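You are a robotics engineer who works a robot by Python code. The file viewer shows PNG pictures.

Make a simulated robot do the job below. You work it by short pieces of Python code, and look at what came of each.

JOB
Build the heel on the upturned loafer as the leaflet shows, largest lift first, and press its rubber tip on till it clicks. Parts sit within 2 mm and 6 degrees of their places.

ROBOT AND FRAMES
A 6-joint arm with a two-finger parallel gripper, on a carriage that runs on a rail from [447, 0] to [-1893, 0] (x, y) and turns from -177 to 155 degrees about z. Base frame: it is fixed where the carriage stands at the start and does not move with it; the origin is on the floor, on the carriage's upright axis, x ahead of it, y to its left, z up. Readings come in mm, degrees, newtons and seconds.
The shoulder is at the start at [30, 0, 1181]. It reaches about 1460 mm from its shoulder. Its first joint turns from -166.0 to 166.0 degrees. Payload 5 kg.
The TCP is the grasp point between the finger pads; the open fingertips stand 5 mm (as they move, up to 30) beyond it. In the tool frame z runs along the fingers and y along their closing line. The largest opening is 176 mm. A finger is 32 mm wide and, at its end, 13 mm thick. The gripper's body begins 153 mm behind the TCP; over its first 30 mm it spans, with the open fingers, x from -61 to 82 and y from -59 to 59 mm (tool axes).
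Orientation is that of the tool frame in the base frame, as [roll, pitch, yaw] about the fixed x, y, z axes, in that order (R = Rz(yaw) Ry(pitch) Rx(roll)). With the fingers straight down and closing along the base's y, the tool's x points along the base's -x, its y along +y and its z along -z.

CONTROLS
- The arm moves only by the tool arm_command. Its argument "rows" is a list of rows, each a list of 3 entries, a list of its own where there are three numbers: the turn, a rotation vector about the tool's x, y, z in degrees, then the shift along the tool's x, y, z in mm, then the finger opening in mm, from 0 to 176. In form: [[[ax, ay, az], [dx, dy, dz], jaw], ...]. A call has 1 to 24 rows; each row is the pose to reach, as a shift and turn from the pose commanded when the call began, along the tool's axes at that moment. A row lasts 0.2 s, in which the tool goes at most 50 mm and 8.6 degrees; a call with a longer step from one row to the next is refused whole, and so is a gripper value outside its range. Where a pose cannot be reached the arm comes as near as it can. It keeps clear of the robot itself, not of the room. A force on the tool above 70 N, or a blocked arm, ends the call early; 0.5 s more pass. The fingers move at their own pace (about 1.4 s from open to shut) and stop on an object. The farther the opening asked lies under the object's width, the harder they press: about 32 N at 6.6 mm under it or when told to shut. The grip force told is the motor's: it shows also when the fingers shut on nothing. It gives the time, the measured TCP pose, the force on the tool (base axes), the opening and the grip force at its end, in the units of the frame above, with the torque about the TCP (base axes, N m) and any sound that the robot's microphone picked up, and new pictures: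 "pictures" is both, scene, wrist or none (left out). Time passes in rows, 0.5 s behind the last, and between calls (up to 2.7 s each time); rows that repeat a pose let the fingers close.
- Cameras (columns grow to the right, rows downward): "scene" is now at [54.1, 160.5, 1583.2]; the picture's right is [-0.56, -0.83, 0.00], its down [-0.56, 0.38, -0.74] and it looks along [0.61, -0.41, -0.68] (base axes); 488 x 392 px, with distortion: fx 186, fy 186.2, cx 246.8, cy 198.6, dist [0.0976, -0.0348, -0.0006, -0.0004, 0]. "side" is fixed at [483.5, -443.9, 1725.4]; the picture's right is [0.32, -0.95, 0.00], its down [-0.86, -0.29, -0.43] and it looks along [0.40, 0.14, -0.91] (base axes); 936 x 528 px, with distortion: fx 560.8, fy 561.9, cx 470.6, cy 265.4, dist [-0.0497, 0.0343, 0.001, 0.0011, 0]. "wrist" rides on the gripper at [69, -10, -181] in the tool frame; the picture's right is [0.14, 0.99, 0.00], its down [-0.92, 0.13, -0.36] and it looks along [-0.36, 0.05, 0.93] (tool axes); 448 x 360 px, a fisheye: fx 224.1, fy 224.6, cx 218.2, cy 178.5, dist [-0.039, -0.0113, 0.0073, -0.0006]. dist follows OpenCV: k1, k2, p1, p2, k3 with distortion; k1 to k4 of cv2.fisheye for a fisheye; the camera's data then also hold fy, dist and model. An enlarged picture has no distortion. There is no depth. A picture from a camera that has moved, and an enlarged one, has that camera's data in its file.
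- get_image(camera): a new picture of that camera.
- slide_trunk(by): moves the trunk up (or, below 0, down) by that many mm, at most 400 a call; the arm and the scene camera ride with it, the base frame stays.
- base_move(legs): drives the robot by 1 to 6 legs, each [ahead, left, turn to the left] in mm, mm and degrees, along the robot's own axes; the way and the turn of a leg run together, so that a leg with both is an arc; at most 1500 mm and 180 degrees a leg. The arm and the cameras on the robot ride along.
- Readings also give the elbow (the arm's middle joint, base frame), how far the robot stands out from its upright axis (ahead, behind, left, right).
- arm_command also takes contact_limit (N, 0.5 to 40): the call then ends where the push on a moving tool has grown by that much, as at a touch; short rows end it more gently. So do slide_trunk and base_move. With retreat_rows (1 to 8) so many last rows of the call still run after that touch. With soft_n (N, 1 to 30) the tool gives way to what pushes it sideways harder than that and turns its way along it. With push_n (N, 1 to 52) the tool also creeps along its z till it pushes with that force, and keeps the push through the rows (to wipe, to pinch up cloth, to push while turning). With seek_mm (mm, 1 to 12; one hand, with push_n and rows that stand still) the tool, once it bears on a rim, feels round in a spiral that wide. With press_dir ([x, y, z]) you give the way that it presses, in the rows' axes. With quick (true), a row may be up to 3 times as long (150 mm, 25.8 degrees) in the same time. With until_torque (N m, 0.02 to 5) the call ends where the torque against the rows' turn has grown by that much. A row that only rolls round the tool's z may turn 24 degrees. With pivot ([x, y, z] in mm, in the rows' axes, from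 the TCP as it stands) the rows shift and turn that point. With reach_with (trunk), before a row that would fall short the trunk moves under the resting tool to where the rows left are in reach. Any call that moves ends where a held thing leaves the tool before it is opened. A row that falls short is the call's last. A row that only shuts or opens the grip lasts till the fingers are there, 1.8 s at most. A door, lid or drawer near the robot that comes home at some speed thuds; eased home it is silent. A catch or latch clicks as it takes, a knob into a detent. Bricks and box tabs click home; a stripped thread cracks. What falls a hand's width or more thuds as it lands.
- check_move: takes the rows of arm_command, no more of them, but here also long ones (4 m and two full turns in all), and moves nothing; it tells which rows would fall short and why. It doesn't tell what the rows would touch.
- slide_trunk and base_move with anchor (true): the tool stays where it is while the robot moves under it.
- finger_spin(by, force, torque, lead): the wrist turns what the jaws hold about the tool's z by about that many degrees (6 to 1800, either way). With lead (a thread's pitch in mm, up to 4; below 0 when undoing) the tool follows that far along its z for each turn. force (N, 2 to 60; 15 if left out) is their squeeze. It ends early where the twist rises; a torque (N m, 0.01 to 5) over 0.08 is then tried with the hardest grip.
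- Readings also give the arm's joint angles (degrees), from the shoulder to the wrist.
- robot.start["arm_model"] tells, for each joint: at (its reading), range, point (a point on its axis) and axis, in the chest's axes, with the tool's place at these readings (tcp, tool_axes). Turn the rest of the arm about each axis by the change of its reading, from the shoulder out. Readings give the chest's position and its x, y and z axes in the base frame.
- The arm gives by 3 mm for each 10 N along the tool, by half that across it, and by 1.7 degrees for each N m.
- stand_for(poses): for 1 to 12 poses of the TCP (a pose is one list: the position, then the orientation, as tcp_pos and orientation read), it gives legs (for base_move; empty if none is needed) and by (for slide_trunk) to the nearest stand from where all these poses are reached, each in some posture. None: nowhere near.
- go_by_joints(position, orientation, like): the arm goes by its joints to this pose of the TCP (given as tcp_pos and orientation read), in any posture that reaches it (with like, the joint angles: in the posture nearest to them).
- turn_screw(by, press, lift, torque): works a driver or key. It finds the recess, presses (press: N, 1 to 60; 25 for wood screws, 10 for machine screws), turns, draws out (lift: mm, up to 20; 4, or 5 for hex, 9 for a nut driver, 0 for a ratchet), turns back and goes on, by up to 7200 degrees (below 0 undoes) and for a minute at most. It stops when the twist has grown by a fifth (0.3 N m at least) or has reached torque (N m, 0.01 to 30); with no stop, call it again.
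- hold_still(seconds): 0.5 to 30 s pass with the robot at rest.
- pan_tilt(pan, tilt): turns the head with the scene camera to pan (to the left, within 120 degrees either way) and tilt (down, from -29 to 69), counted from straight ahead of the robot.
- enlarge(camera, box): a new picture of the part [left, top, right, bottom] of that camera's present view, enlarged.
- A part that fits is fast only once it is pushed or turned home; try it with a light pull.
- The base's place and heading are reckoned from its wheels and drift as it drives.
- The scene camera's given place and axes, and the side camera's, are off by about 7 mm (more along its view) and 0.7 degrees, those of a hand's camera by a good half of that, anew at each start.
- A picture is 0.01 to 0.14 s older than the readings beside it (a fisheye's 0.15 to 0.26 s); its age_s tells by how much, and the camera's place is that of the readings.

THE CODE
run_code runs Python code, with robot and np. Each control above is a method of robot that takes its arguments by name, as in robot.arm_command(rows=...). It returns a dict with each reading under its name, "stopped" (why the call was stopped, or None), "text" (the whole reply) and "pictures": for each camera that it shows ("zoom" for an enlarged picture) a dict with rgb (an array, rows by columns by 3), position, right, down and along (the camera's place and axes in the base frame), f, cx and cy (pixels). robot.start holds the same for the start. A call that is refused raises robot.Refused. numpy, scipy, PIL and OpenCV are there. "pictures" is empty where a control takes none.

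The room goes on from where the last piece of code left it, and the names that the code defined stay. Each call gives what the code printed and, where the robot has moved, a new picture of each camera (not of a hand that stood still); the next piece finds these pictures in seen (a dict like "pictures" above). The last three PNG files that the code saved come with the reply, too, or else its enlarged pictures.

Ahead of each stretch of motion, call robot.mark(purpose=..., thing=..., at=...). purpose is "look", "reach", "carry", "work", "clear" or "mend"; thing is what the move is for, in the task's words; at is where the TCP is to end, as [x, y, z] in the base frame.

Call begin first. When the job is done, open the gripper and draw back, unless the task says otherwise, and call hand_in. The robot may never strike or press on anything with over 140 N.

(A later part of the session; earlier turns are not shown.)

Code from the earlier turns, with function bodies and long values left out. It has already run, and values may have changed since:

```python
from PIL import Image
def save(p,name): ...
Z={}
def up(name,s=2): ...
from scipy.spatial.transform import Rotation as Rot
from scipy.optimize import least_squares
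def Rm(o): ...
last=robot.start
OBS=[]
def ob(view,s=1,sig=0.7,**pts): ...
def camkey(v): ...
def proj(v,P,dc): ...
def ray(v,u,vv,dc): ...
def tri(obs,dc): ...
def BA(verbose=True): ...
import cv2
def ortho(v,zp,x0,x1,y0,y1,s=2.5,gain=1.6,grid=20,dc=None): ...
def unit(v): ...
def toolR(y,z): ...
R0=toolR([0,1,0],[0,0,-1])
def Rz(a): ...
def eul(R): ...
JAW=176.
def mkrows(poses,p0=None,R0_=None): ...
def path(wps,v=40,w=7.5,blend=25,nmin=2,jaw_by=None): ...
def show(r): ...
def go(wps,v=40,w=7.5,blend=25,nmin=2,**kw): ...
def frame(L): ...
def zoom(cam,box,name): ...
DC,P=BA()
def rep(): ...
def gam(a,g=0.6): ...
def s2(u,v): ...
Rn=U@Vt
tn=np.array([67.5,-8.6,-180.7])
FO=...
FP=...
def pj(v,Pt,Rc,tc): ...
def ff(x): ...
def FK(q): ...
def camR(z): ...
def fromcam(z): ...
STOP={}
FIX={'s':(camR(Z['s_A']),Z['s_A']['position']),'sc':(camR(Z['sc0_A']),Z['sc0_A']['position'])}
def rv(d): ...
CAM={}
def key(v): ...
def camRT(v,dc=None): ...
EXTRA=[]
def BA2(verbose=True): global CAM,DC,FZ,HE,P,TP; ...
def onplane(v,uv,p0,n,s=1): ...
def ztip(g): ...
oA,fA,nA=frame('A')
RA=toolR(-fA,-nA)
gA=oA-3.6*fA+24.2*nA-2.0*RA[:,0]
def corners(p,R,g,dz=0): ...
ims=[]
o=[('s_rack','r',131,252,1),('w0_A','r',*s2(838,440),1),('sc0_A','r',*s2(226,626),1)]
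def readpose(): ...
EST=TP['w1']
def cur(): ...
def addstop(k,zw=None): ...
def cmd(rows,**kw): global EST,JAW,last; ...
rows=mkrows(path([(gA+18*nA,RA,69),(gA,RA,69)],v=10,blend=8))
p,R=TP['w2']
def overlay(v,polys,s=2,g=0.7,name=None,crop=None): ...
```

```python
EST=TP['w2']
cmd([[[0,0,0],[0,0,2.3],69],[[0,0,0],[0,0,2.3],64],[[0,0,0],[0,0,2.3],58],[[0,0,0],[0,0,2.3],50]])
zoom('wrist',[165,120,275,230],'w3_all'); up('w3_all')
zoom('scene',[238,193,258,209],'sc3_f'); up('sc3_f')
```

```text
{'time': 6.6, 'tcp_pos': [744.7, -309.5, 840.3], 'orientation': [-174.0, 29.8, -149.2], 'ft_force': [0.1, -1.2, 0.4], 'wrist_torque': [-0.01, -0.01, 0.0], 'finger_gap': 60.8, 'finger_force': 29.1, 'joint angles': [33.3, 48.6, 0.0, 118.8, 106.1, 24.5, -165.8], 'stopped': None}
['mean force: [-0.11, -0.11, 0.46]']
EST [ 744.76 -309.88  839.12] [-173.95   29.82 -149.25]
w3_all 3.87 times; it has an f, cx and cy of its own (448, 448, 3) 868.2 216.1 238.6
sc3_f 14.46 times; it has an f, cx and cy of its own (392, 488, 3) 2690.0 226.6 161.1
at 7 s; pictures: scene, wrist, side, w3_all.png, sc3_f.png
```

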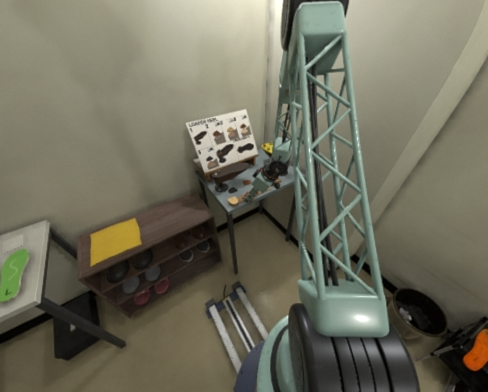

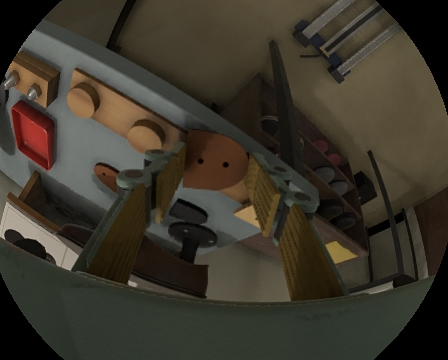

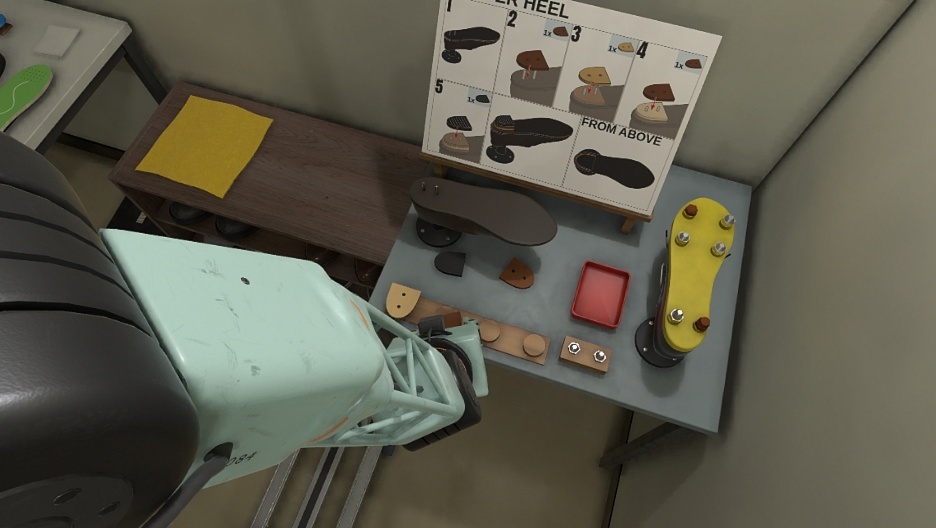

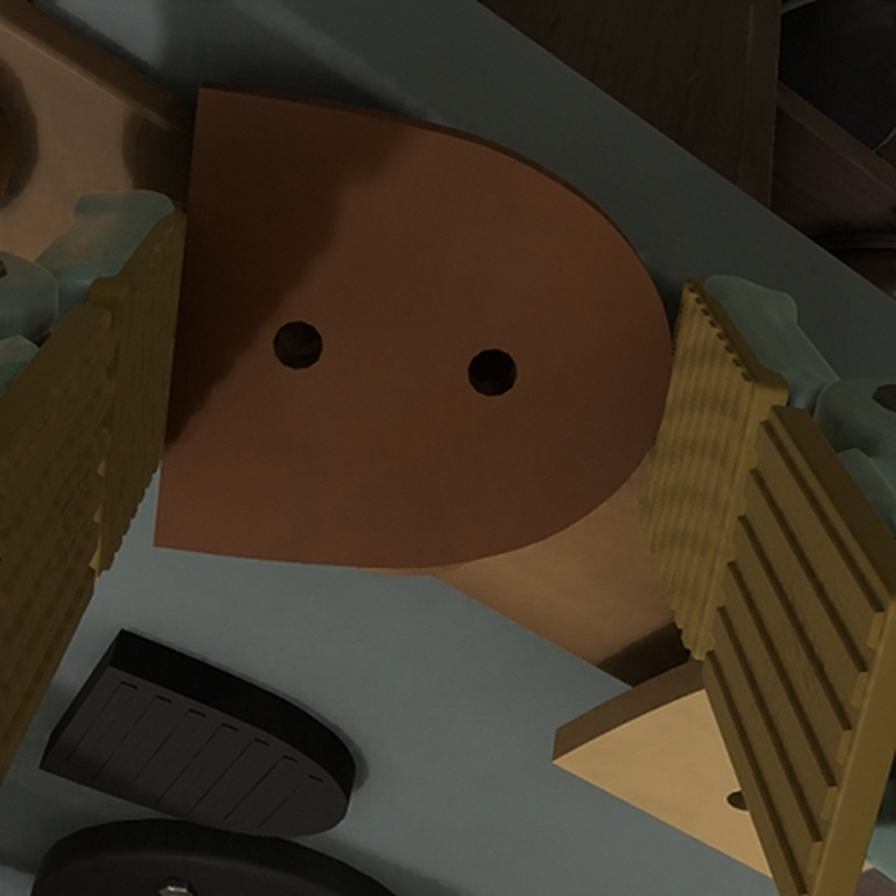

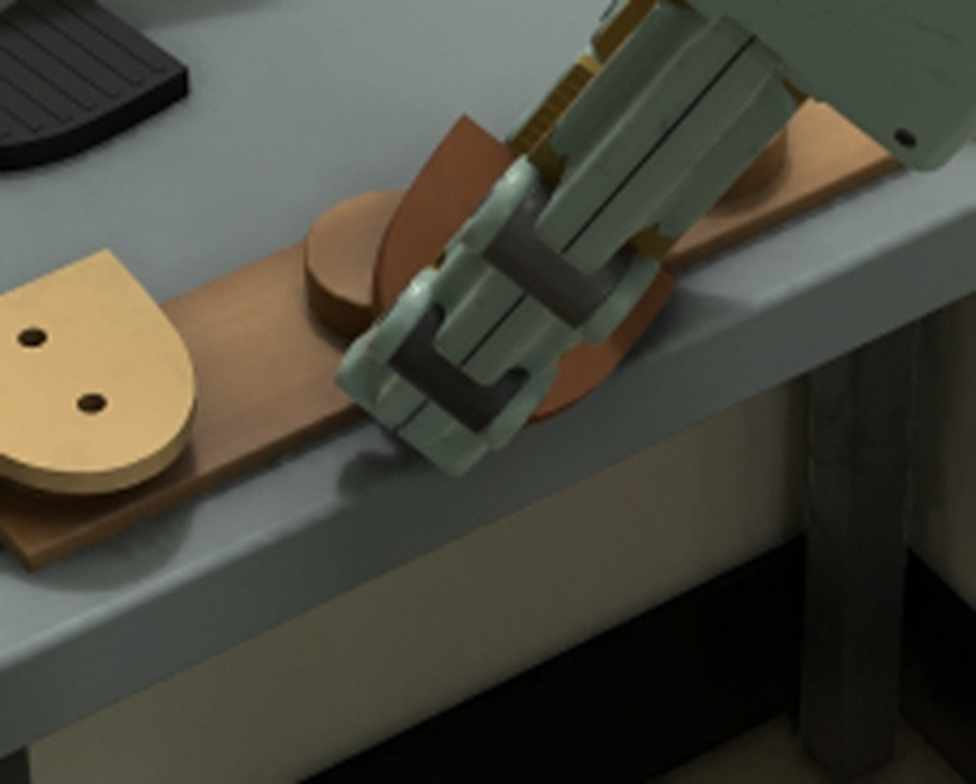

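```python
robot.mark(purpose='carry',thing='largest lift',at=[954.6,-210,945])
p,R=cur()
go([(p+nA*12+[0,0,22],R,50),(np.array([850,-228,972.]),R0,50),(np.array([906,-210,978.]),R0,50)],v=32,w=6,blend=25)
zoom('wrist',[165,130,275,240],'w4_all'); up('w4_all')
zoom('scene',[208,152,252,186],'sc4'); up('sc4')
```

```text
{'time': 9.9, 'tcp_pos': [906.6, -211.3, 980.5], 'orientation': [-179.7, -0.1, -179.9], 'ft_force': [-0.2, 0.1, -0.5], 'wrist_torque': [-0.01, 0.02, 0.01], 'finger_gap': 60.8, 'finger_force': 29.2, 'joint angles': [13.4, 48.1, 0.0, 82.0, -0.3, 49.9, -13.2], 'stopped': None}
EST [ 906. -210.  978.] [ 180.    0. -180.]
w4_all 3.87 times; it has an f, cx and cy of its own (448, 448, 3) 866.2 216.2 196.4
sc4 11.13 times; it has an f, cx and cy of its own (392, 488, 3) 2069.3 429.6 522.7
at 10 s; pictures: scene, wrist, side, w4_all.png, sc4.png
```

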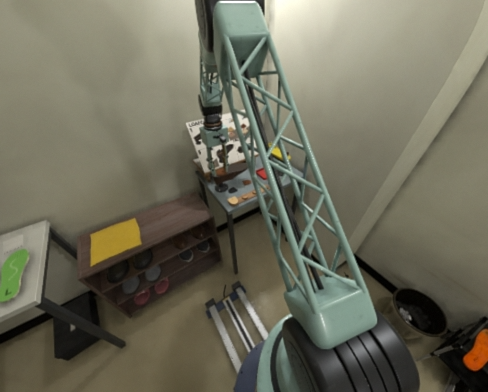

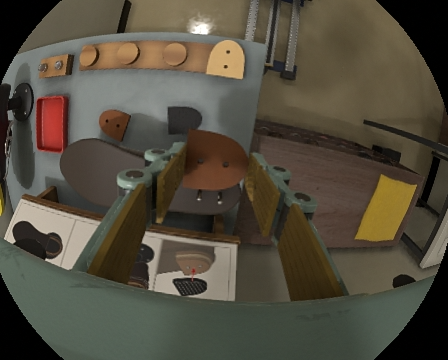

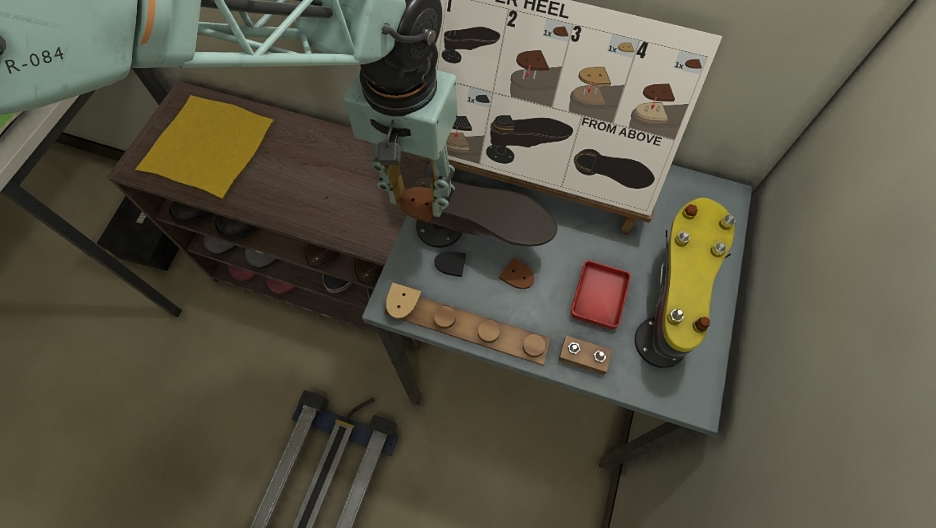

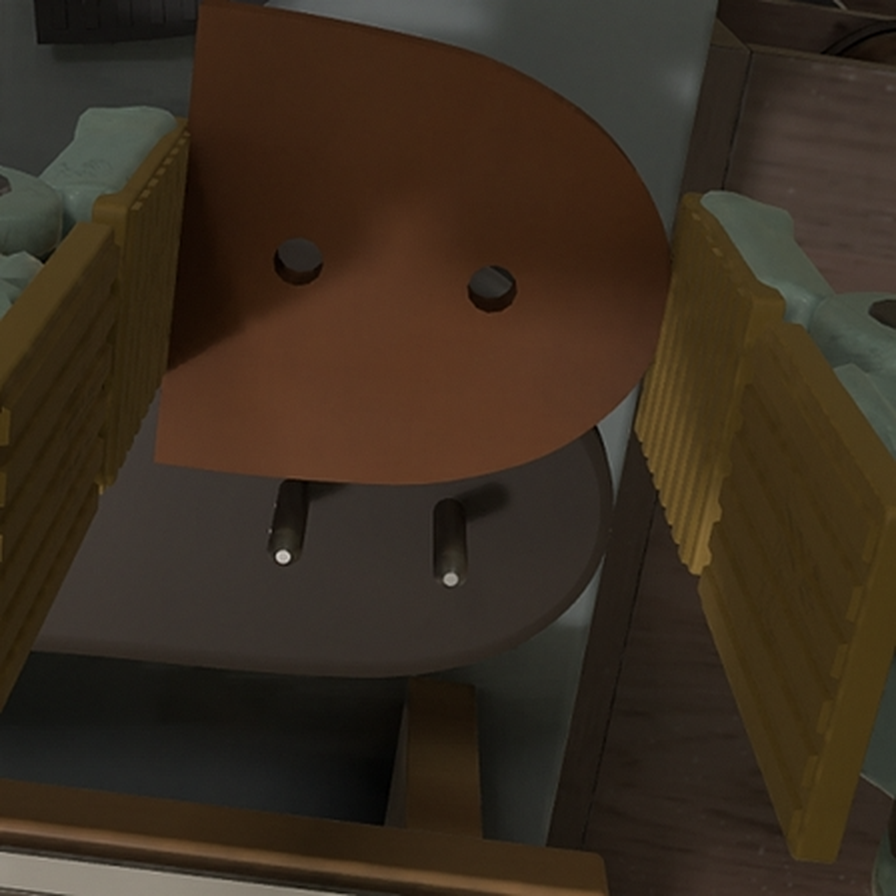

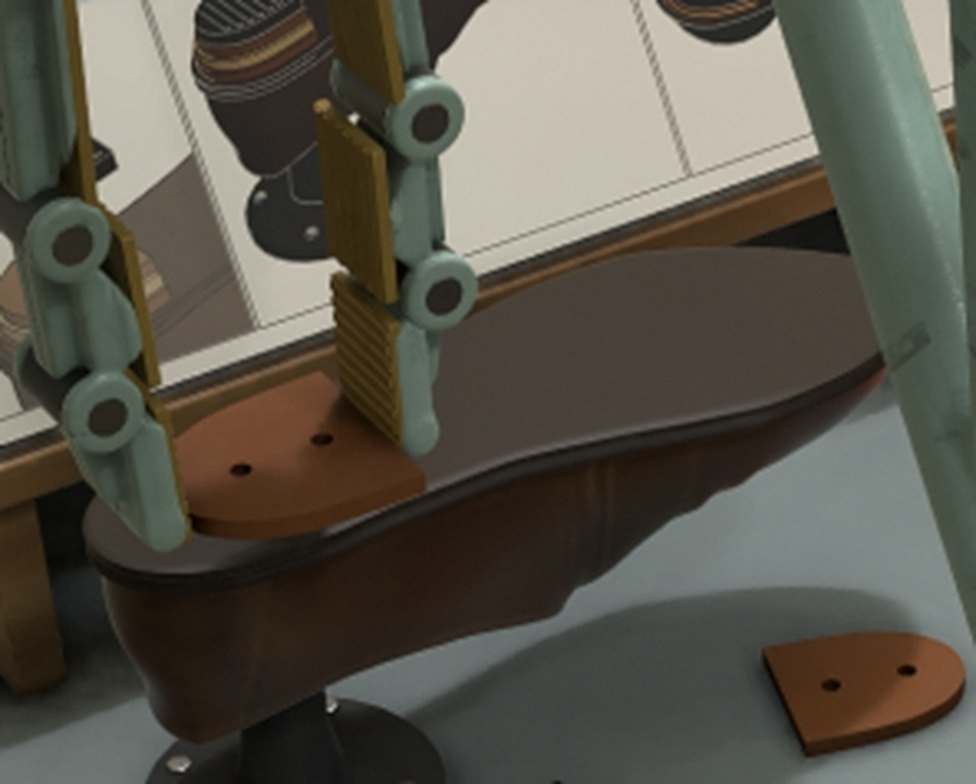

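```python
addstop('w4')
zoom('side',[388,178,460,226],'s_4')
zoom('wrist',[90,95,150,155],'w4_C'); zoom('wrist',[155,90,215,150],'w4_T'); zoom('wrist',[197,30,257,90],'w4_B'); zoom('wrist',[180,150,240,210],'w4_P')
def pair(a,b,name,g=0.65): Image.fromarray(gam(np.hstack([Z[a]['rgb'],Z[b]['rgb']]),g)).resize((1792,896),Image.LANCZOS).save(name)
pair('w4_C','w4_T','p1.png'); pair('w4_B','w4_P','p2.png'); Image.fromarray(gam(Z['s_4']['rgb'],.7)).save('p3.png')
```

```text
stop w4 [ 906.74 -211.45  979.83] [-179.77   -0.12 -179.96] [array([ 907.53, -210.43,  979.74]), array([ 906.6, -211.3,  980.5]), array([ 906.08, -212.64,  979.24])] est [ 906. -210.  978.] [ 180.    0. -180.]
s_4 10.92 times; it has an f, cx and cy of its own (526, 936, 3) 6126.3 978.2 955.5
w4_C 5.20 times; it has an f, cx and cy of its own (448, 448, 3) 1165.4 817.0 552.9
w4_T 6.55 times; it has an f, cx and cy of its own (448, 448, 3) 1467.8 462.1 635.6
w4_B 5.10 times; it has an f, cx and cy of its own (448, 448, 3) 1141.8 168.1 926.4
w4_P 7.36 times; it has an f, cx and cy of its own (448, 448, 3) 1648.8 286.1 212.7
at 10 s; pictures: p1.png, p2.png, p3.png
```

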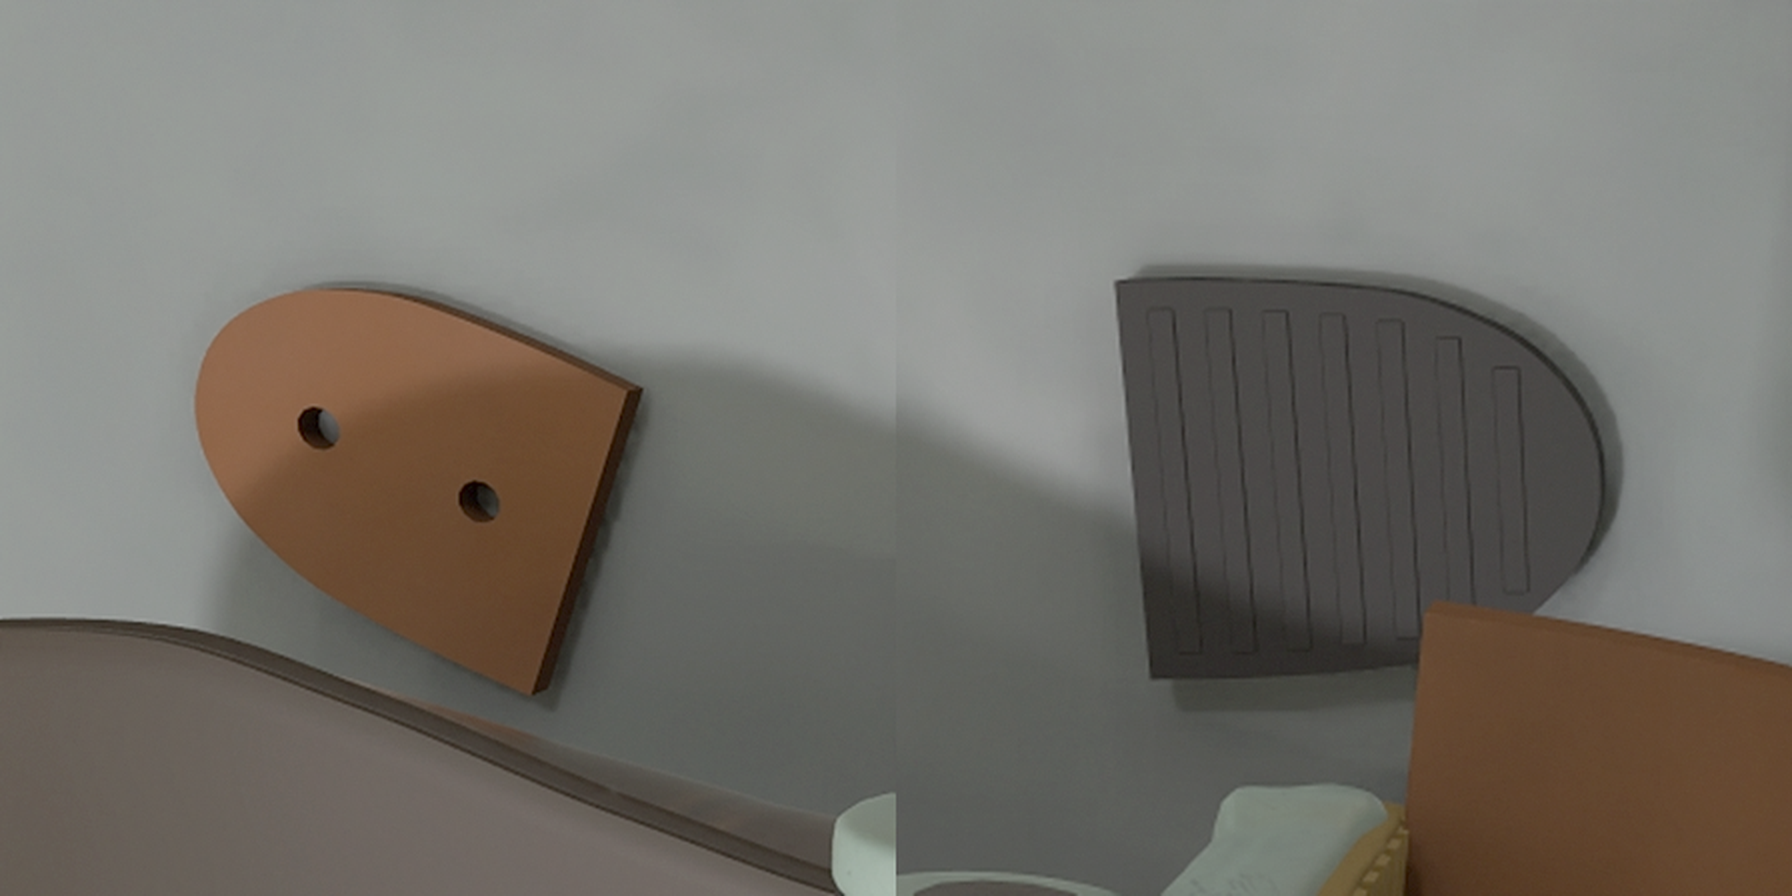

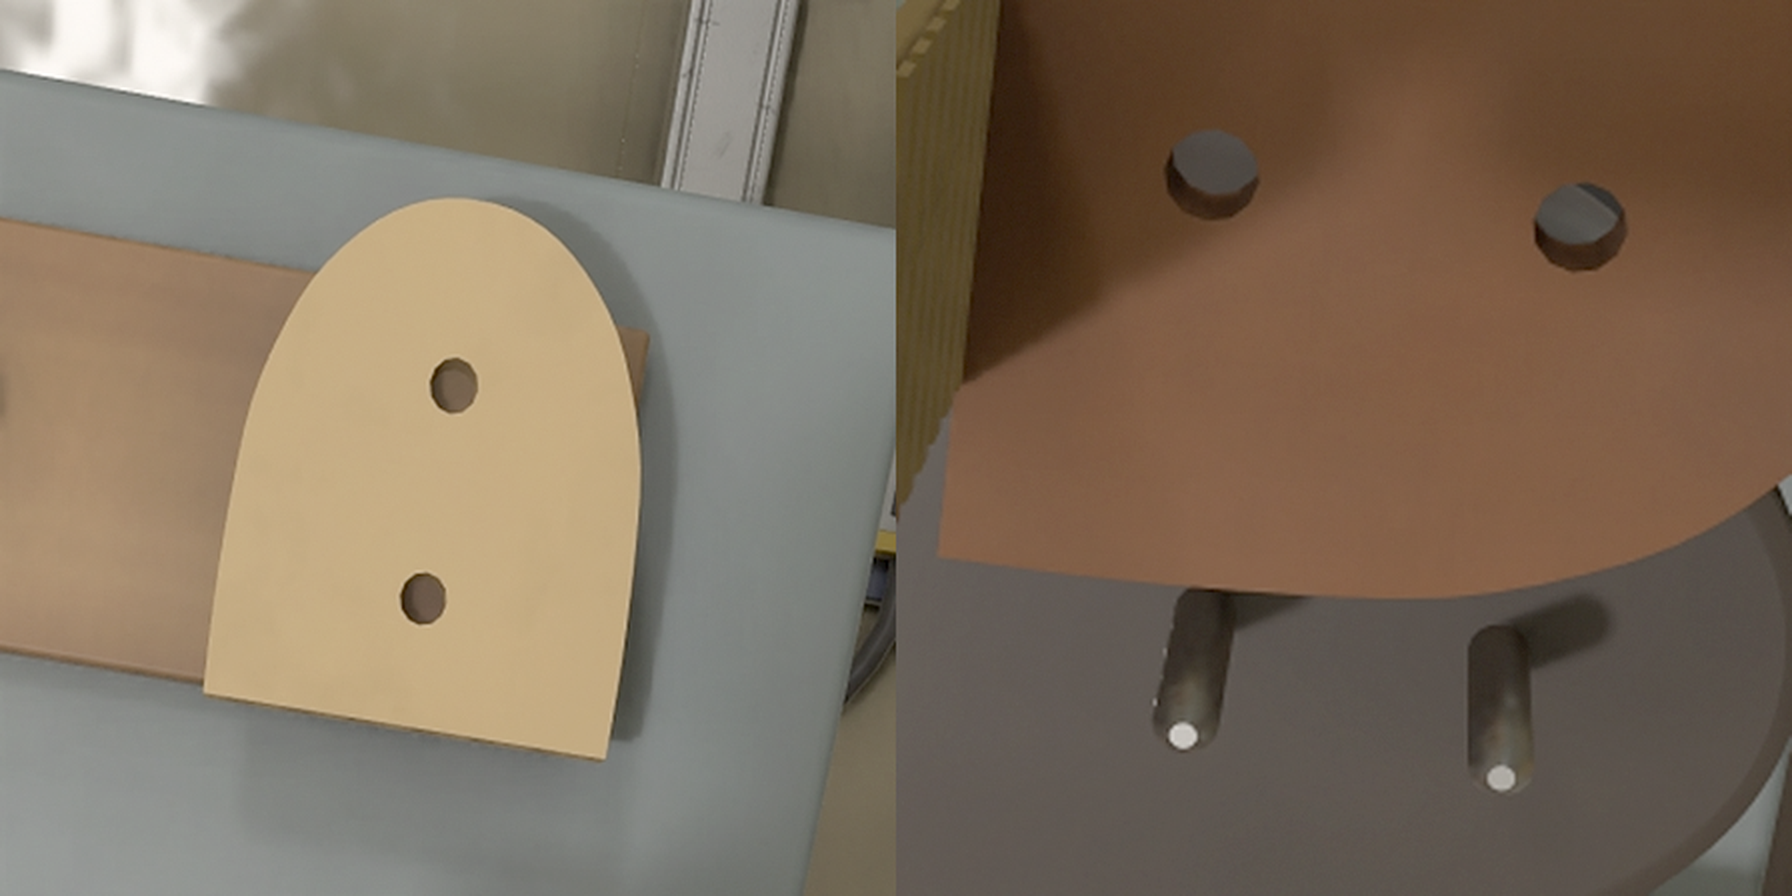

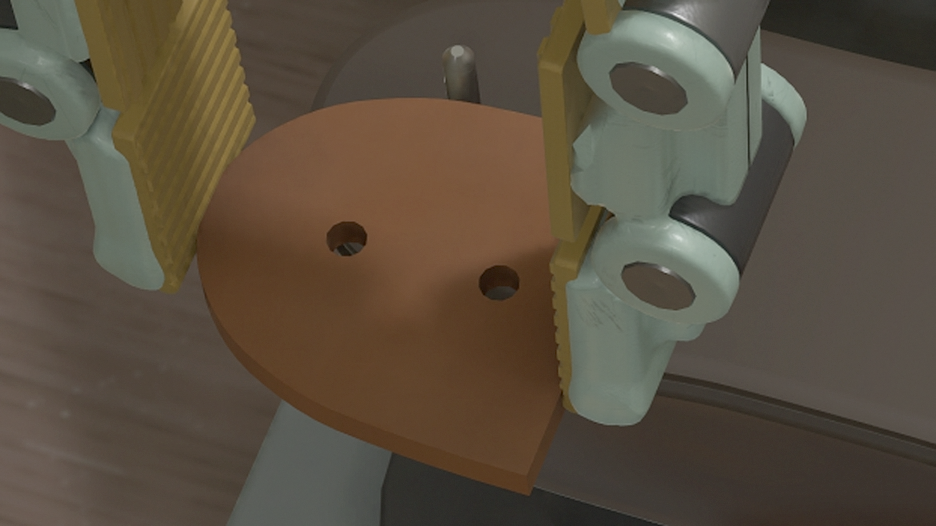

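```python
ob('w4_C',2,sig=.8,CF=(479,501),CB=(319,428),C1=(626,394),C2=(531,695))
ob('w4_T',2,sig=1,T1=(1150-896,679),T2=(1115-896,282))
ob('w4_B',2,sig=.8,BF=(423,598.5),BB=(454,385.5),B1=(606,758),B2=(203,692))
ob('w4_P',2,sig=.7,PF=(1183-896,735.5),PB=(1501-896,778),a4F=(1212.5-896,174),a4B=(1580.5-896,226),a41=(938-896,557))
ob('w4_T',2,sig=1,a42=(1426-896,611))
ob('s_4',sig=1,a4F=(499,283),a4B=(347,238.5),a42=(527,476))
ob('sc4',2,a4F=(321.5,439),a4B=(240.5,469.5),a41=(321,371),a42=(424,472))
BA2(); rep()
p,R=TP['w4']
for k in ['a4F','a4B','a41','a42']: print(k,R.T@(P[k]-p))
print(P['PF']-P['a4F'],P['PB']-P['a4B'],frame('a4'))
# thickness from corner
for th in (5.5,6,6.5): print(th,proj('s_4',P['a42']-[0,0,th],CAM))
```

```text
rms 0.7987572189541058 max 3.302382853369361 he [-0.09  1.56  4.24  0.07  0.26 -0.55] [  64.53   -8.28 -177.31] sc [10.09  0.25 14.23  0.12 -1.07  0.8 ] s [-11.09   6.11  -1.75   0.29   0.62  -0.06] fz [27.6   4.49 15.58 39.35 90.12  2.34]
w0 [ 727.63 -150.91 1208.13] [ 179.94    0.18 -179.99] [ 0.23  0.39  0.53  0.06 -0.19  0.01]
w1 [ 716.13 -320.41  875.65] [-174.44   29.74 -149.42] [-0.4  -0.28 -0.5   0.07 -0.01  0.1 ]
w2 [ 743.73 -310.35  841.39] [-173.94   29.88 -149.24] [ 0.32  0.12  1.    0.01 -0.09 -0.11]
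w4 [ 906.82 -211.66  978.9 ] [-179.67   -0.45 -179.97] [ 0.08 -0.2  -0.93 -0.09  0.33 -0.01]
A1 [ 791.02 -320.78  834.87] [0.62 0.45 0.85]
A2 [ 748.13 -346.39  805.78] [0.64 0.47 0.95]
AB [ 751.62 -299.46  816.72] [0.59 0.47 0.88]
AF [ 762.72 -320.52  818.93] [0.62 0.46 0.89]
B1 [ 810.04 -189.43  821.67] [0.59 0.51 0.83]
B2 [ 810.02 -243.2   821.69] [0.58 0.48 0.82]
BB [ 771.02 -216.29  821.72] [0.57 0.49 0.83]
BF [ 795.14 -216.34  821.9 ] [0.57 0.49 0.83]
C1 [ 887.64 -361.72  803.85] [0.72 0.55 0.97]
C2 [ 934.89 -376.54  803.88] [0.79 0.6  0.97]
CB [ 899.67 -406.28  803.91] [0.76 0.6  0.98]
CF [ 906.66 -383.25  804.39] [0.76 0.59 1.02]
PB [ 953.22 -201.12  936.76] [0.7  0.52 0.93]
PBb [ 952.73 -201.24  915.14] [0.76 0.54 1.01]
PF [ 953.28 -224.96  936.76] [0.7  0.51 0.93]
PFb [ 952.91 -225.13  915.  ] [0.76 0.54 1.  ]
T1 [ 912.74 -290.67  805.5 ] [0.72 0.54 0.89]
T2 [ 868.46 -297.86  805.48] [0.66 0.51 0.88]
a41 [ 933.01 -241.81  956.53] [0.72 0.49 1.07]
a42 [ 875.75 -241.88  956.04] [0.58 0.45 0.87]
a4B [ 904.14 -203.5   956.99] [0.62 0.48 0.93]
a4F [ 904.22 -227.05  956.91] [0.61 0.46 0.91]
bolt1 [ 929.39 -249.54  810.34] [0.77 0.57 0.99]
bolt2 [ 929.67 -199.64  810.1 ] [0.76 0.59 0.99]
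A holes 23.909255400758692 width 57.8021489605828 F to edge 14.823822252739735 n [-0.485, -0.164, 0.859] dir [ 0.46 -0.88  0.09] -62.20772896891648
B holes 24.12868304368414 width 53.76742034983523 F to edge 14.885080781882513 n [0.001, 0.0, 1.0] dir [ 1.   -0.    0.01] -0.1138017297751284
C holes 24.076970899677132 width 49.517703204499114 F to edge 14.858562047280845 n [-0.0, 0.001, 1.0] dir [0.29 0.96 0.02] 73.12253236565736
a4F [  2.43 -15.26  22.09]
a4B [ 2.51  8.28 21.88]
a41 [-26.35 -30.04  22.33]
a42 [ 30.9  -30.07  23.27]
[ 49.06   2.08 -20.15] [ 49.09   2.38 -20.23] (array([ 904.18, -215.27,  956.95]), array([ 0.  , -1.  , -0.02]), array([-0.01, -0.02,  1.  ]))
5.5 [528.87 495.04]
6 [529.06 496.76]
6.5 [529.26 498.47]
at 10 s; pictures: none, as the robot has not moved
```

```python
INT={'w':np.zeros(4),'s':np.zeros(4),'sc':np.zeros(4)}
def ck(v): return 'w' if v.startswith('w') else key(v)
def nrm2px(v,n,I=None):
    z=Z[v]; i=(I or INT)[ck(v)]; n=n*(1+i[0]/100+i[3]/100*(n**2).sum(-1,keepdims=True))+i[1:3]/100
    return z['f']*n+[z['cx'],z['cy']]
def px2nrm(v,uv):
    z=Z[v]; i=INT[ck(v)]; m=(np.array(uv)-[z['cx'],z['cy']])/z['f']-i[1:3]/100; n=m
    for _ in range(4): n=m/(1+i[0]/100+i[3]/100*(n**2).sum())
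    return n
def proj(v,Pt,dc=None,I=None):
    R,t=camRT(v,dc); q=(np.asarray(Pt)-t)@R; return nrm2px(v,q[...,:2]/q[...,2:],I)
def pj(v,Pt,Rc,tc,I=None):
    q=(np.asarray(Pt,float)-tc)@Rc; return nrm2px(v,q[...,:2]/q[...,2:],I)
def ray(v,u,vv,dc=None):
    R,t=camRT(v,dc); d=R@np.append(px2nrm(v,(u,vv)),1); return t,unit(d)
def BA2(verbose=True,si=(1,.5,.5,.5)):
    global CAM,P,HE,TP,FZ,DC,INT
    names=sorted({o[1] for o in OBS if len({key(q[0]) for q in OBS if q[1]==o[1]})>1}); sk=list(STOP); n1=24+6*len(sk); n0=n1+13
    def un(x):
        he=(Rn@rv(x[3:6]),tn+Rn@x[:3]); cam={}; tp={}
        for k,d in (('sc',x[6:12]),('s',x[12:18])): cam[k]=(FIX[k][0]@rv(d[3:]),FIX[k][1]+FIX[k][0]@d[:3])
        for i,k in enumerate(sk):
            d=x[24+6*i:30+6*i]; p=STOP[k][0]+d[:3]; R=rv(d[3:])@STOP[k][1]; tp[k]=(p,R); cam[k]=(R@he[0],p+R@he[1])
        return he,cam,tp,{n:x[n0+3*i:n0+3+3*i] for i,n in enumerate(names)},{k:x[n1+4*i:n1+4+4*i] for i,k in enumerate(['w','s','sc'])}
    x0=np.zeros(n0+3*len(names)); x0[18:24]=[28,5,15.6,39,90,2]; x0[n0-1]=24
    cam=un(x0)[1]; x0[n0:]=np.concatenate([tri([o for o in OBS if o[1]==n],cam) for n in names])
    sg=np.array([2.5,2.5,3.5,.35,.35,.35]+[5,5,9,.6,.6,.6]*2); ob_=[o for o in OBS if o[1] in names]
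    views=sorted({o[0] for o in ob_}); byv={v:[o for o in ob_ if o[0]==v] for v in views}; ob_=[o for v in views for o in byv[v]]
    def f(x):
        he,cam,tp,PP,I=un(x); r=[]
        for v in views: r.append(((proj(v,np.array([PP[o[1]] for o in byv[v]]),cam,I)-[o[2:4] for o in byv[v]])/[[o[4]] for o in byv[v]]).ravel())
        r+=[x[:18]/sg,x[24:n1]/np.tile([.7,.7,.7,.1,.1,.1],len(sk)),x[n1:n0-1]/np.tile(si,3)]
        zz={'z80':x[18],'z176':x[19]}; hw=x[20]; r.append([(x[19]-4.7)/.7,(hw-15.6)/.7])
        for v,uv,sx,y,zk in FO: r.append((pj(v,[sx*hw,y,zz[zk]],*he,I)-s2(*uv))/(Z[v]['f']/600+.7))
        for v,uv,sx,y,zk,i in FP: r.append((pj(v,[sx*hw,y+np.sign(y)*x[23],zz[zk]-x[21+i]],*he,I)-s2(*uv))/(Z[v]['f']/400+2))
        r.append([(np.linalg.norm(PP[n]-PP[n[:-1]+'B'])-x[n0-1])/.05 for n in names if n.endswith('F') and n[:-1]+'B' in names])
        for e in EXTRA: r.append(np.atleast_1d(e(PP,tp)))
        return np.concatenate(r)
    s=least_squares(f,x0); HE,CAM,TP,P,INT=un(s.x); DC=CAM; FZ=s.x[18:24]; sd=np.sqrt(np.diag(np.linalg.inv(s.jac.T@s.jac)))
    print('rms',np.sqrt(np.mean(s.fun**2)),'max',np.abs(s.fun).max(),'he',s.x[:6],HE[1],'sc',s.x[6:12],'s',s.x[12:18],'fz',FZ,INT,'pitch',s.x[n0-1])
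    rr=s.fun[:2*len(ob_)].reshape(-1,2); print([(ob_[i][0],ob_[i][1],rr[i].round(1).tolist()) for i in np.argsort(-np.linalg.norm(rr,axis=1))[:6]])
    if verbose:
        for i,k in enumerate(sk): print(k,TP[k][0],eul(TP[k][1]),s.x[24+6*i:30+6*i])
        for i,n in enumerate(names): print(n,P[n],sd[n0+3*i:n0+3+3*i])
BA2(); rep()
p,R=TP['w4']
for k in ['a4F','a4B','a41','a42']: print(k,R.T@(P[k]-p))
print(P['PF']-P['a4F'],P['PB']-P['a4B'],frame('a4'))
```

```text
rms 0.7739211662205069 max 3.2104143455090526 he [-0.23  1.62  4.75  0.18  0.26 -0.52] [  64.27   -8.38 -176.86] sc [10.02  1.16  8.2   0.04 -0.81  0.8 ] s [-10.23   6.87   2.2    0.63   0.51  -0.03] fz [27.13  4.34 15.55 39.4  89.98  2.26] {'w': array([-0.43, -0.05, -0.23,  0.01]), 's': array([-0.63, -0.13, -0.5 , -0.02]), 'sc': array([0.26, 0.43, 0.23, 0.04])} pitch 23.885882951130046
[('w4_P', 'a4B', [2.4, 1.7]), ('w4_C', 'C1', [1.1, -2.5]), ('w0_rack', 'C2', [-0.7, 2.4]), ('sc4', 'a4B', [2.2, -1.1]), ('s_4', 'a4B', [0.1, 2.4]), ('sc0_pins', 'PF', [-2.3, 0.3])]
w0 [ 727.75 -150.9  1207.9 ] [ 179.92    0.18 -179.99] [ 0.35  0.4   0.3   0.08 -0.18  0.01]
w1 [ 716.06 -320.43  875.65] [-174.43   29.74 -149.42] [-0.47 -0.3  -0.5   0.06 -0.01  0.1 ]
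w2 [ 743.55 -310.39  841.48] [-173.93   29.88 -149.23] [ 0.15  0.08  1.08  0.   -0.09 -0.1 ]
w4 [ 906.97 -211.61  979.06] [-179.68   -0.44 -179.98] [ 0.23 -0.16 -0.77 -0.09  0.32 -0.01]
A1 [ 790.83 -320.88  835.19] [0.67 0.5  0.9 ]
A2 [ 747.84 -346.52  806.13] [0.73 0.52 1.  ]
AB [ 751.39 -299.54  817.04] [0.67 0.5  0.92]
AF [ 762.46 -320.59  819.26] [0.68 0.51 0.93]
B1 [ 809.94 -189.23  821.96] [0.64 0.59 0.88]
B2 [ 809.9  -243.13  821.99] [0.63 0.53 0.88]
BB [ 770.95 -216.16  822.  ] [0.63 0.55 0.88]
BF [ 794.86 -216.24  822.3 ] [0.63 0.55 0.89]
C1 [ 887.57 -361.93  804.25] [0.76 0.63 1.03]
C2 [ 934.92 -376.8   804.28] [0.84 0.69 1.03]
CB [ 899.62 -406.47  804.33] [0.81 0.68 1.04]
CF [ 906.64 -383.63  804.65] [0.81 0.67 1.08]
PB [ 953.54 -201.06  937.1 ] [0.74 0.59 1.03]
PBb [ 953.04 -201.14  915.47] [0.8  0.62 1.09]
PF [ 953.58 -224.95  937.09] [0.73 0.57 1.03]
PFb [ 953.22 -225.1   915.3 ] [0.8  0.6  1.08]
T1 [ 912.82 -290.73  805.81] [0.76 0.6  0.93]
T2 [ 868.43 -297.92  805.78] [0.7  0.56 0.93]
a41 [ 933.25 -241.82  956.88] [0.74 0.55 1.19]
a42 [ 875.93 -241.9   956.21] [0.61 0.49 0.96]
a4B [ 904.51 -203.3   956.93] [0.65 0.53 1.02]
a4F [ 904.43 -227.14  957.23] [0.65 0.51 1.01]
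bolt1 [ 929.53 -249.5   810.66] [0.81 0.64 1.03]
bolt2 [ 929.82 -199.46  810.46] [0.8  0.68 1.04]
A holes 23.891881921578488 width 57.87980843583498 F to edge 14.867025779056076 n [-0.484, -0.163, 0.86] dir [ 0.46 -0.88  0.09] -62.26503003215406
B holes 23.910374314176053 width 53.90385905351025 F to edge 15.062577787789706 n [0.001, 0.0, 1.0] dir [ 1.   -0.    0.01] -0.1940985433704253
C holes 23.899959000853237 width 49.6249631130282 F to edge 14.99840469530749 n [-0.0, 0.002, 1.0] dir [0.29 0.96 0.01] 72.90069117929761
a4F [  2.38 -15.4   21.94]
a4B [ 2.29  8.44 22.1 ]
a41 [-26.44 -30.1   22.15]
a42 [ 30.87 -30.15  23.26]
[ 49.15   2.19 -20.14] [ 49.03   2.24 -19.84] (array([ 904.47, -215.22,  957.08]), array([-0.  , -1.  , -0.01]), array([-0.01, -0.01,  1.  ]))
at 10 s; pictures: none, as the robot has not moved
```

```python
EST=STOP['w4']; p,R=cur()
go([(p+[42,2,-3],R,50),(p+[49.1,2.2,-10],R,50)],v=18,blend=8)
zoom('side',[395,160,467,208],'s_5'); Image.fromarray(gam(Z['s_5']['rgb'],.7)).save('s_5.png')
zoom('scene',[208,152,252,186],'sc5'); up('sc5')
zoom('wrist',[165,110,275,220],'w5_all'); up('w5_all')
addstop('w5',Z['w5_all'])
```

```text
{'time': 11.4, 'tcp_pos': [955.7, -209.1, 969.7], 'orientation': [-179.9, 0.1, 180.0], 'ft_force': [-0.3, -0.3, 0.2], 'wrist_torque': [0.01, -0.02, -0.02], 'finger_gap': 60.8, 'finger_force': 29.5, 'joint angles': [12.7, 52.3, 0.0, 73.9, -0.1, 53.7, -12.7], 'stopped': None}
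EST [ 955.83 -209.25  969.83] [-179.77   -0.12 -179.96]
s_5 10.89 times; it has an f, cx and cy of its own (526, 936, 3) 6105.3 900.9 1149.4
sc5 11.13 times; it has an f, cx and cy of its own (392, 488, 3) 2069.3 429.6 522.7
w5_all 3.84 times; it has an f, cx and cy of its own (448, 448, 3) 860.0 216.2 280.6
stop w5 [ 955.22 -209.7   968.85] [-179.9     0.09 -179.99] [array([ 954.97, -208.93,  968.11]), array([ 955.7, -209.1,  969.7]), array([ 954.97, -211.06,  968.72])] est [ 955.83 -209.25  969.83] [-179.77   -0.12 -179.96]
at 11 s; pictures: scene, wrist, side, s_5.png, sc5.png, w5_all.png
```

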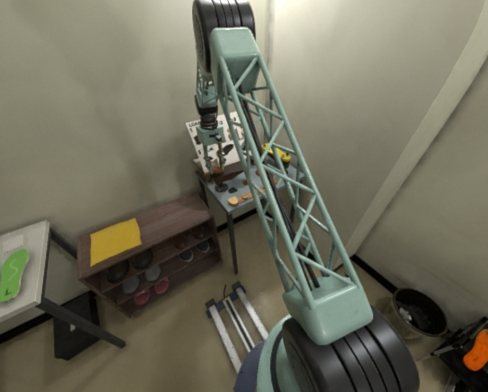

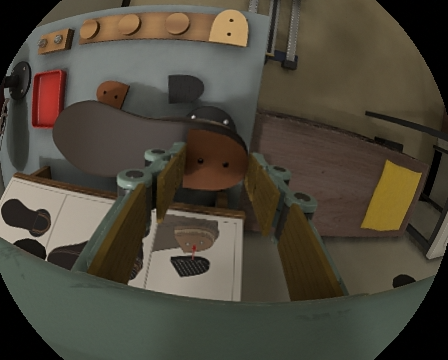

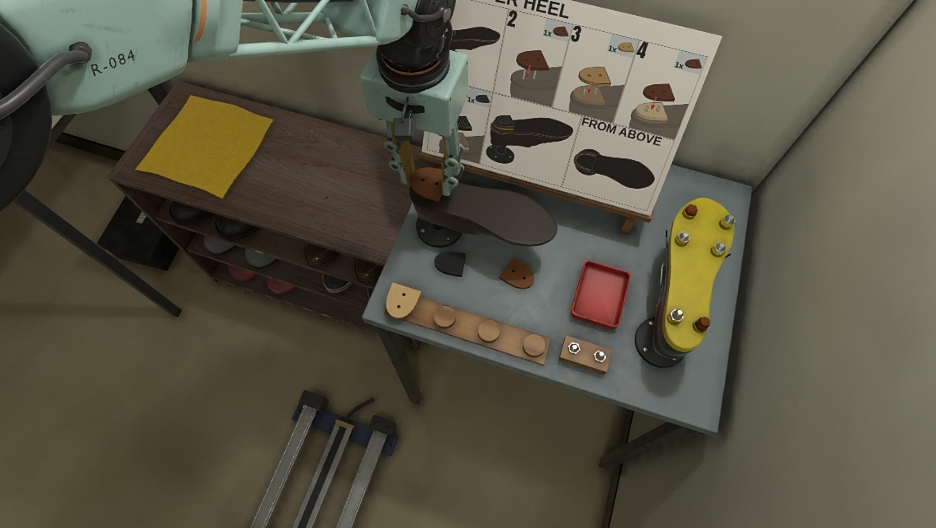

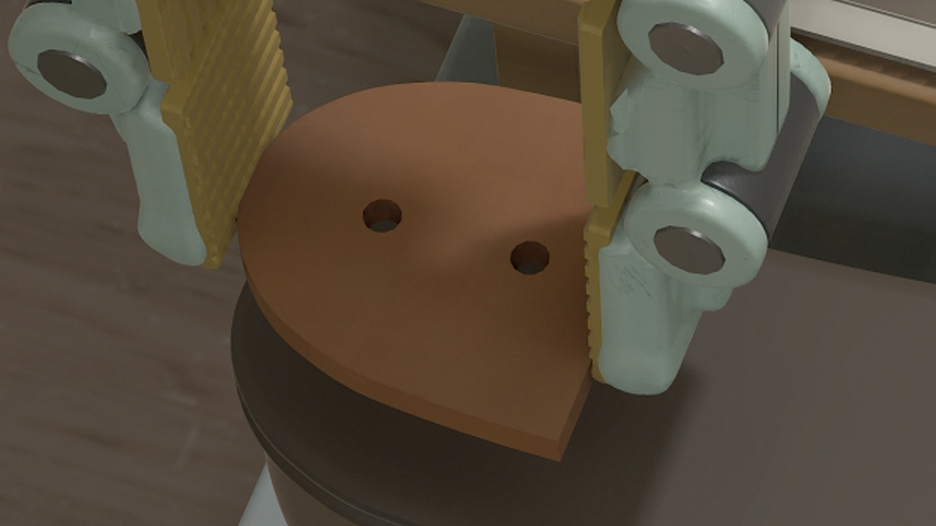

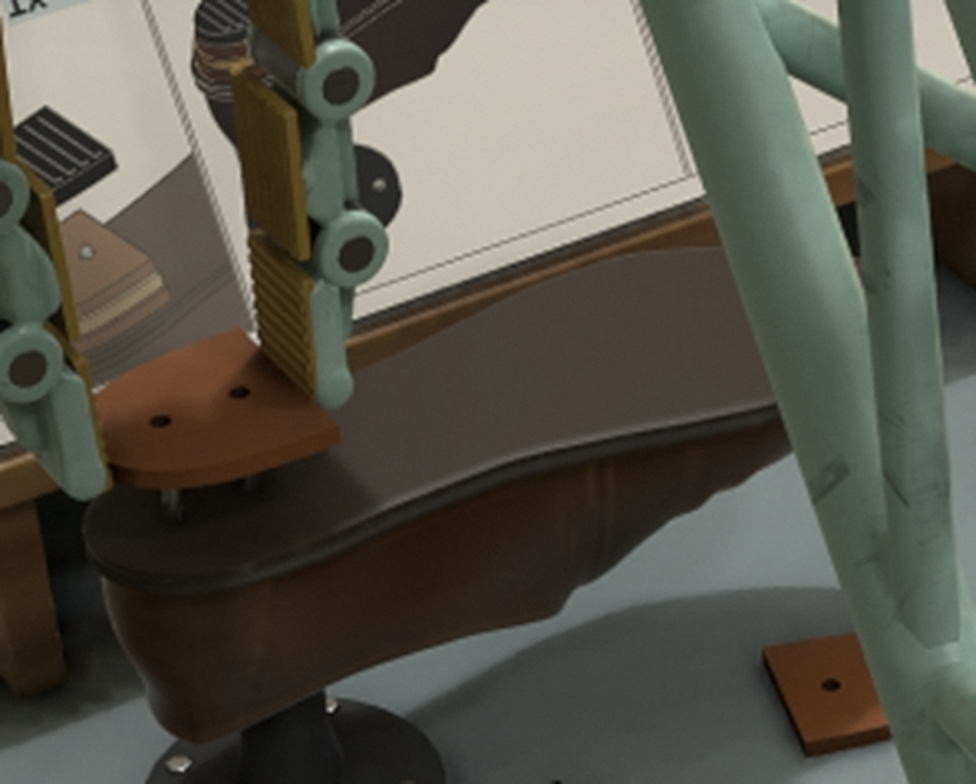

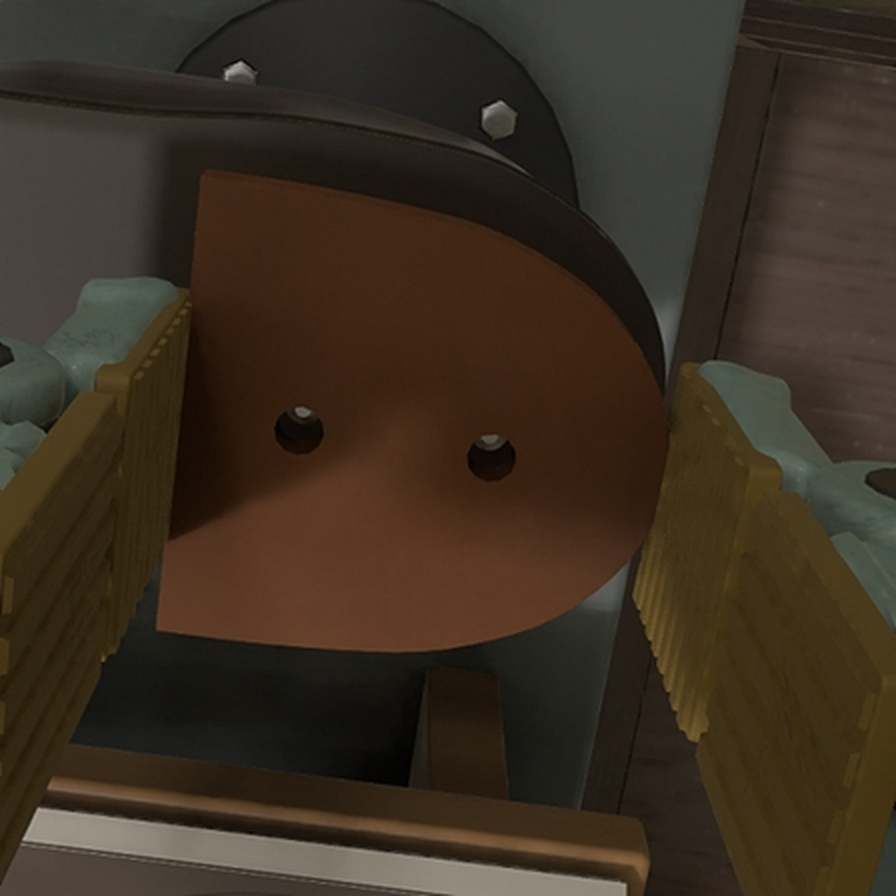

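```python
ob('w5_all',2,a5F=(299,429.5),a5B=(491.5,457),a51=(157,629),a52=(201,177),PF=(302.5,411),PB=(489.5,437.5),bolt2=(499,120))
ob('s_5',sig=1,a5F=(530,258),a5B=(382,216),a52=(558,440))
ob('sc5',2,a5F=(239.5,393),a5B=(160.5,421.5),a51=(240,328),a52=(338,426))
BA2(False)
p,R=TP['w5']; print(p,eul(R))
for k in ['a5F','a5B','a51','a52']: print(k,R.T@(P[k]-p))
print(P['PF']-P['a5F'],P['PB']-P['a5B'],frame('a5'),P['PF'],P['PFb'])
for th in (5,5.5,6,6.5): print(th,proj('s_5',P['a52']-[0,0,th],CAM))
```

```text
rms 0.7639612791265166 max 3.7478083542320126 he [-0.27  1.58  4.46  0.15  0.26 -0.51] [  64.4    -8.45 -177.11] sc [ 9.59  1.25  8.81  0.07 -0.81  0.73] s [-9.22  6.13  2.62  0.56  0.47 -0.04] fz [27.23  4.36 15.55 39.37 90.06  2.3 ] {'w': array([-0.23, -0.08, -0.2 , -0.06]), 's': array([-0.56, -0.08, -0.47, -0.02]), 'sc': array([0.31, 0.4 , 0.18, 0.02])} pitch 23.887741163467386
[('w4_P', 'a4B', [2.5, 1.8]), ('sc4', 'a4B', [2.5, -1.2]), ('w4_C', 'C1', [1.1, -2.5]), ('sc4', 'a4F', [2.3, -1.4]), ('w0_rack', 'C2', [-0.8, 2.4]), ('s_pins2', 'PB', [1.1, -2.2])]
[ 955.3  -209.67  968.94] [-179.93    0.18  179.99]
a5F [  1.75 -15.57  24.35]
a5B [ 1.86  8.32 24.15]
a51 [-27.08 -30.28  24.13]
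a52 [ 30.35 -30.46  25.2 ]
[-0.1   0.26 -7.9 ] [-0.02  0.26 -8.08] (array([ 953.57, -213.33,  944.68]), array([ 0.  , -1.  , -0.01]), array([-0.02, -0.01,  1.  ])) [ 953.53 -225.01  936.7 ] [ 953.06 -225.05  915.  ]
5 [559.44 457.45]
5.5 [559.58 459.22]
6 [559.72 460.98]
6.5 [559.86 462.74]
at 11 s; pictures: none, as the robot has not moved
```

```python
EST=TP['w5']; p,R=cur()
ps_=[(p+[-.1,.25,-d],R,50) for d in (3,7,12,17,20.5,22.5,23.5,24.3)]
cmd(mkrows(ps_),contact_limit=4)
zoom('side',[395,168,467,216],'s_6'); Image.fromarray(gam(Z['s_6']['rgb'],.7)).save('s_6.png')
zoom('scene',[205,162,237,188],'sc6'); up('sc6')
zoom('wrist',[165,110,275,220],'w6_all'); up('w6_all')
```

```text
{'time': 13.3, 'tcp_pos': [954.3, -208.4, 944.1], 'orientation': [-179.8, 0.1, 180.0], 'ft_force': [1.1, -2.4, 1.0], 'wrist_torque': [-0.11, -0.04, 0.01], 'finger_gap': 60.8, 'finger_force': 28.5, 'joint angles': [12.7, 53.4, 0.0, 74.6, -0.2, 51.9, -12.5], 'stopped': None}
EST [ 955.2  -209.42  944.64] [-179.93    0.18  179.99]
s_6 10.92 times; it has an f, cx and cy of its own (526, 936, 3) 6126.3 901.9 1064.8
sc6 14.46 times; it has an f, cx and cy of its own (392, 488, 3) 2690.0 615.0 535.4
w6_all 3.84 times; it has an f, cx and cy of its own (448, 448, 3) 860.0 216.2 280.6
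at 13 s; pictures: scene, wrist, side, s_6.png, sc6.png, w6_all.png
```

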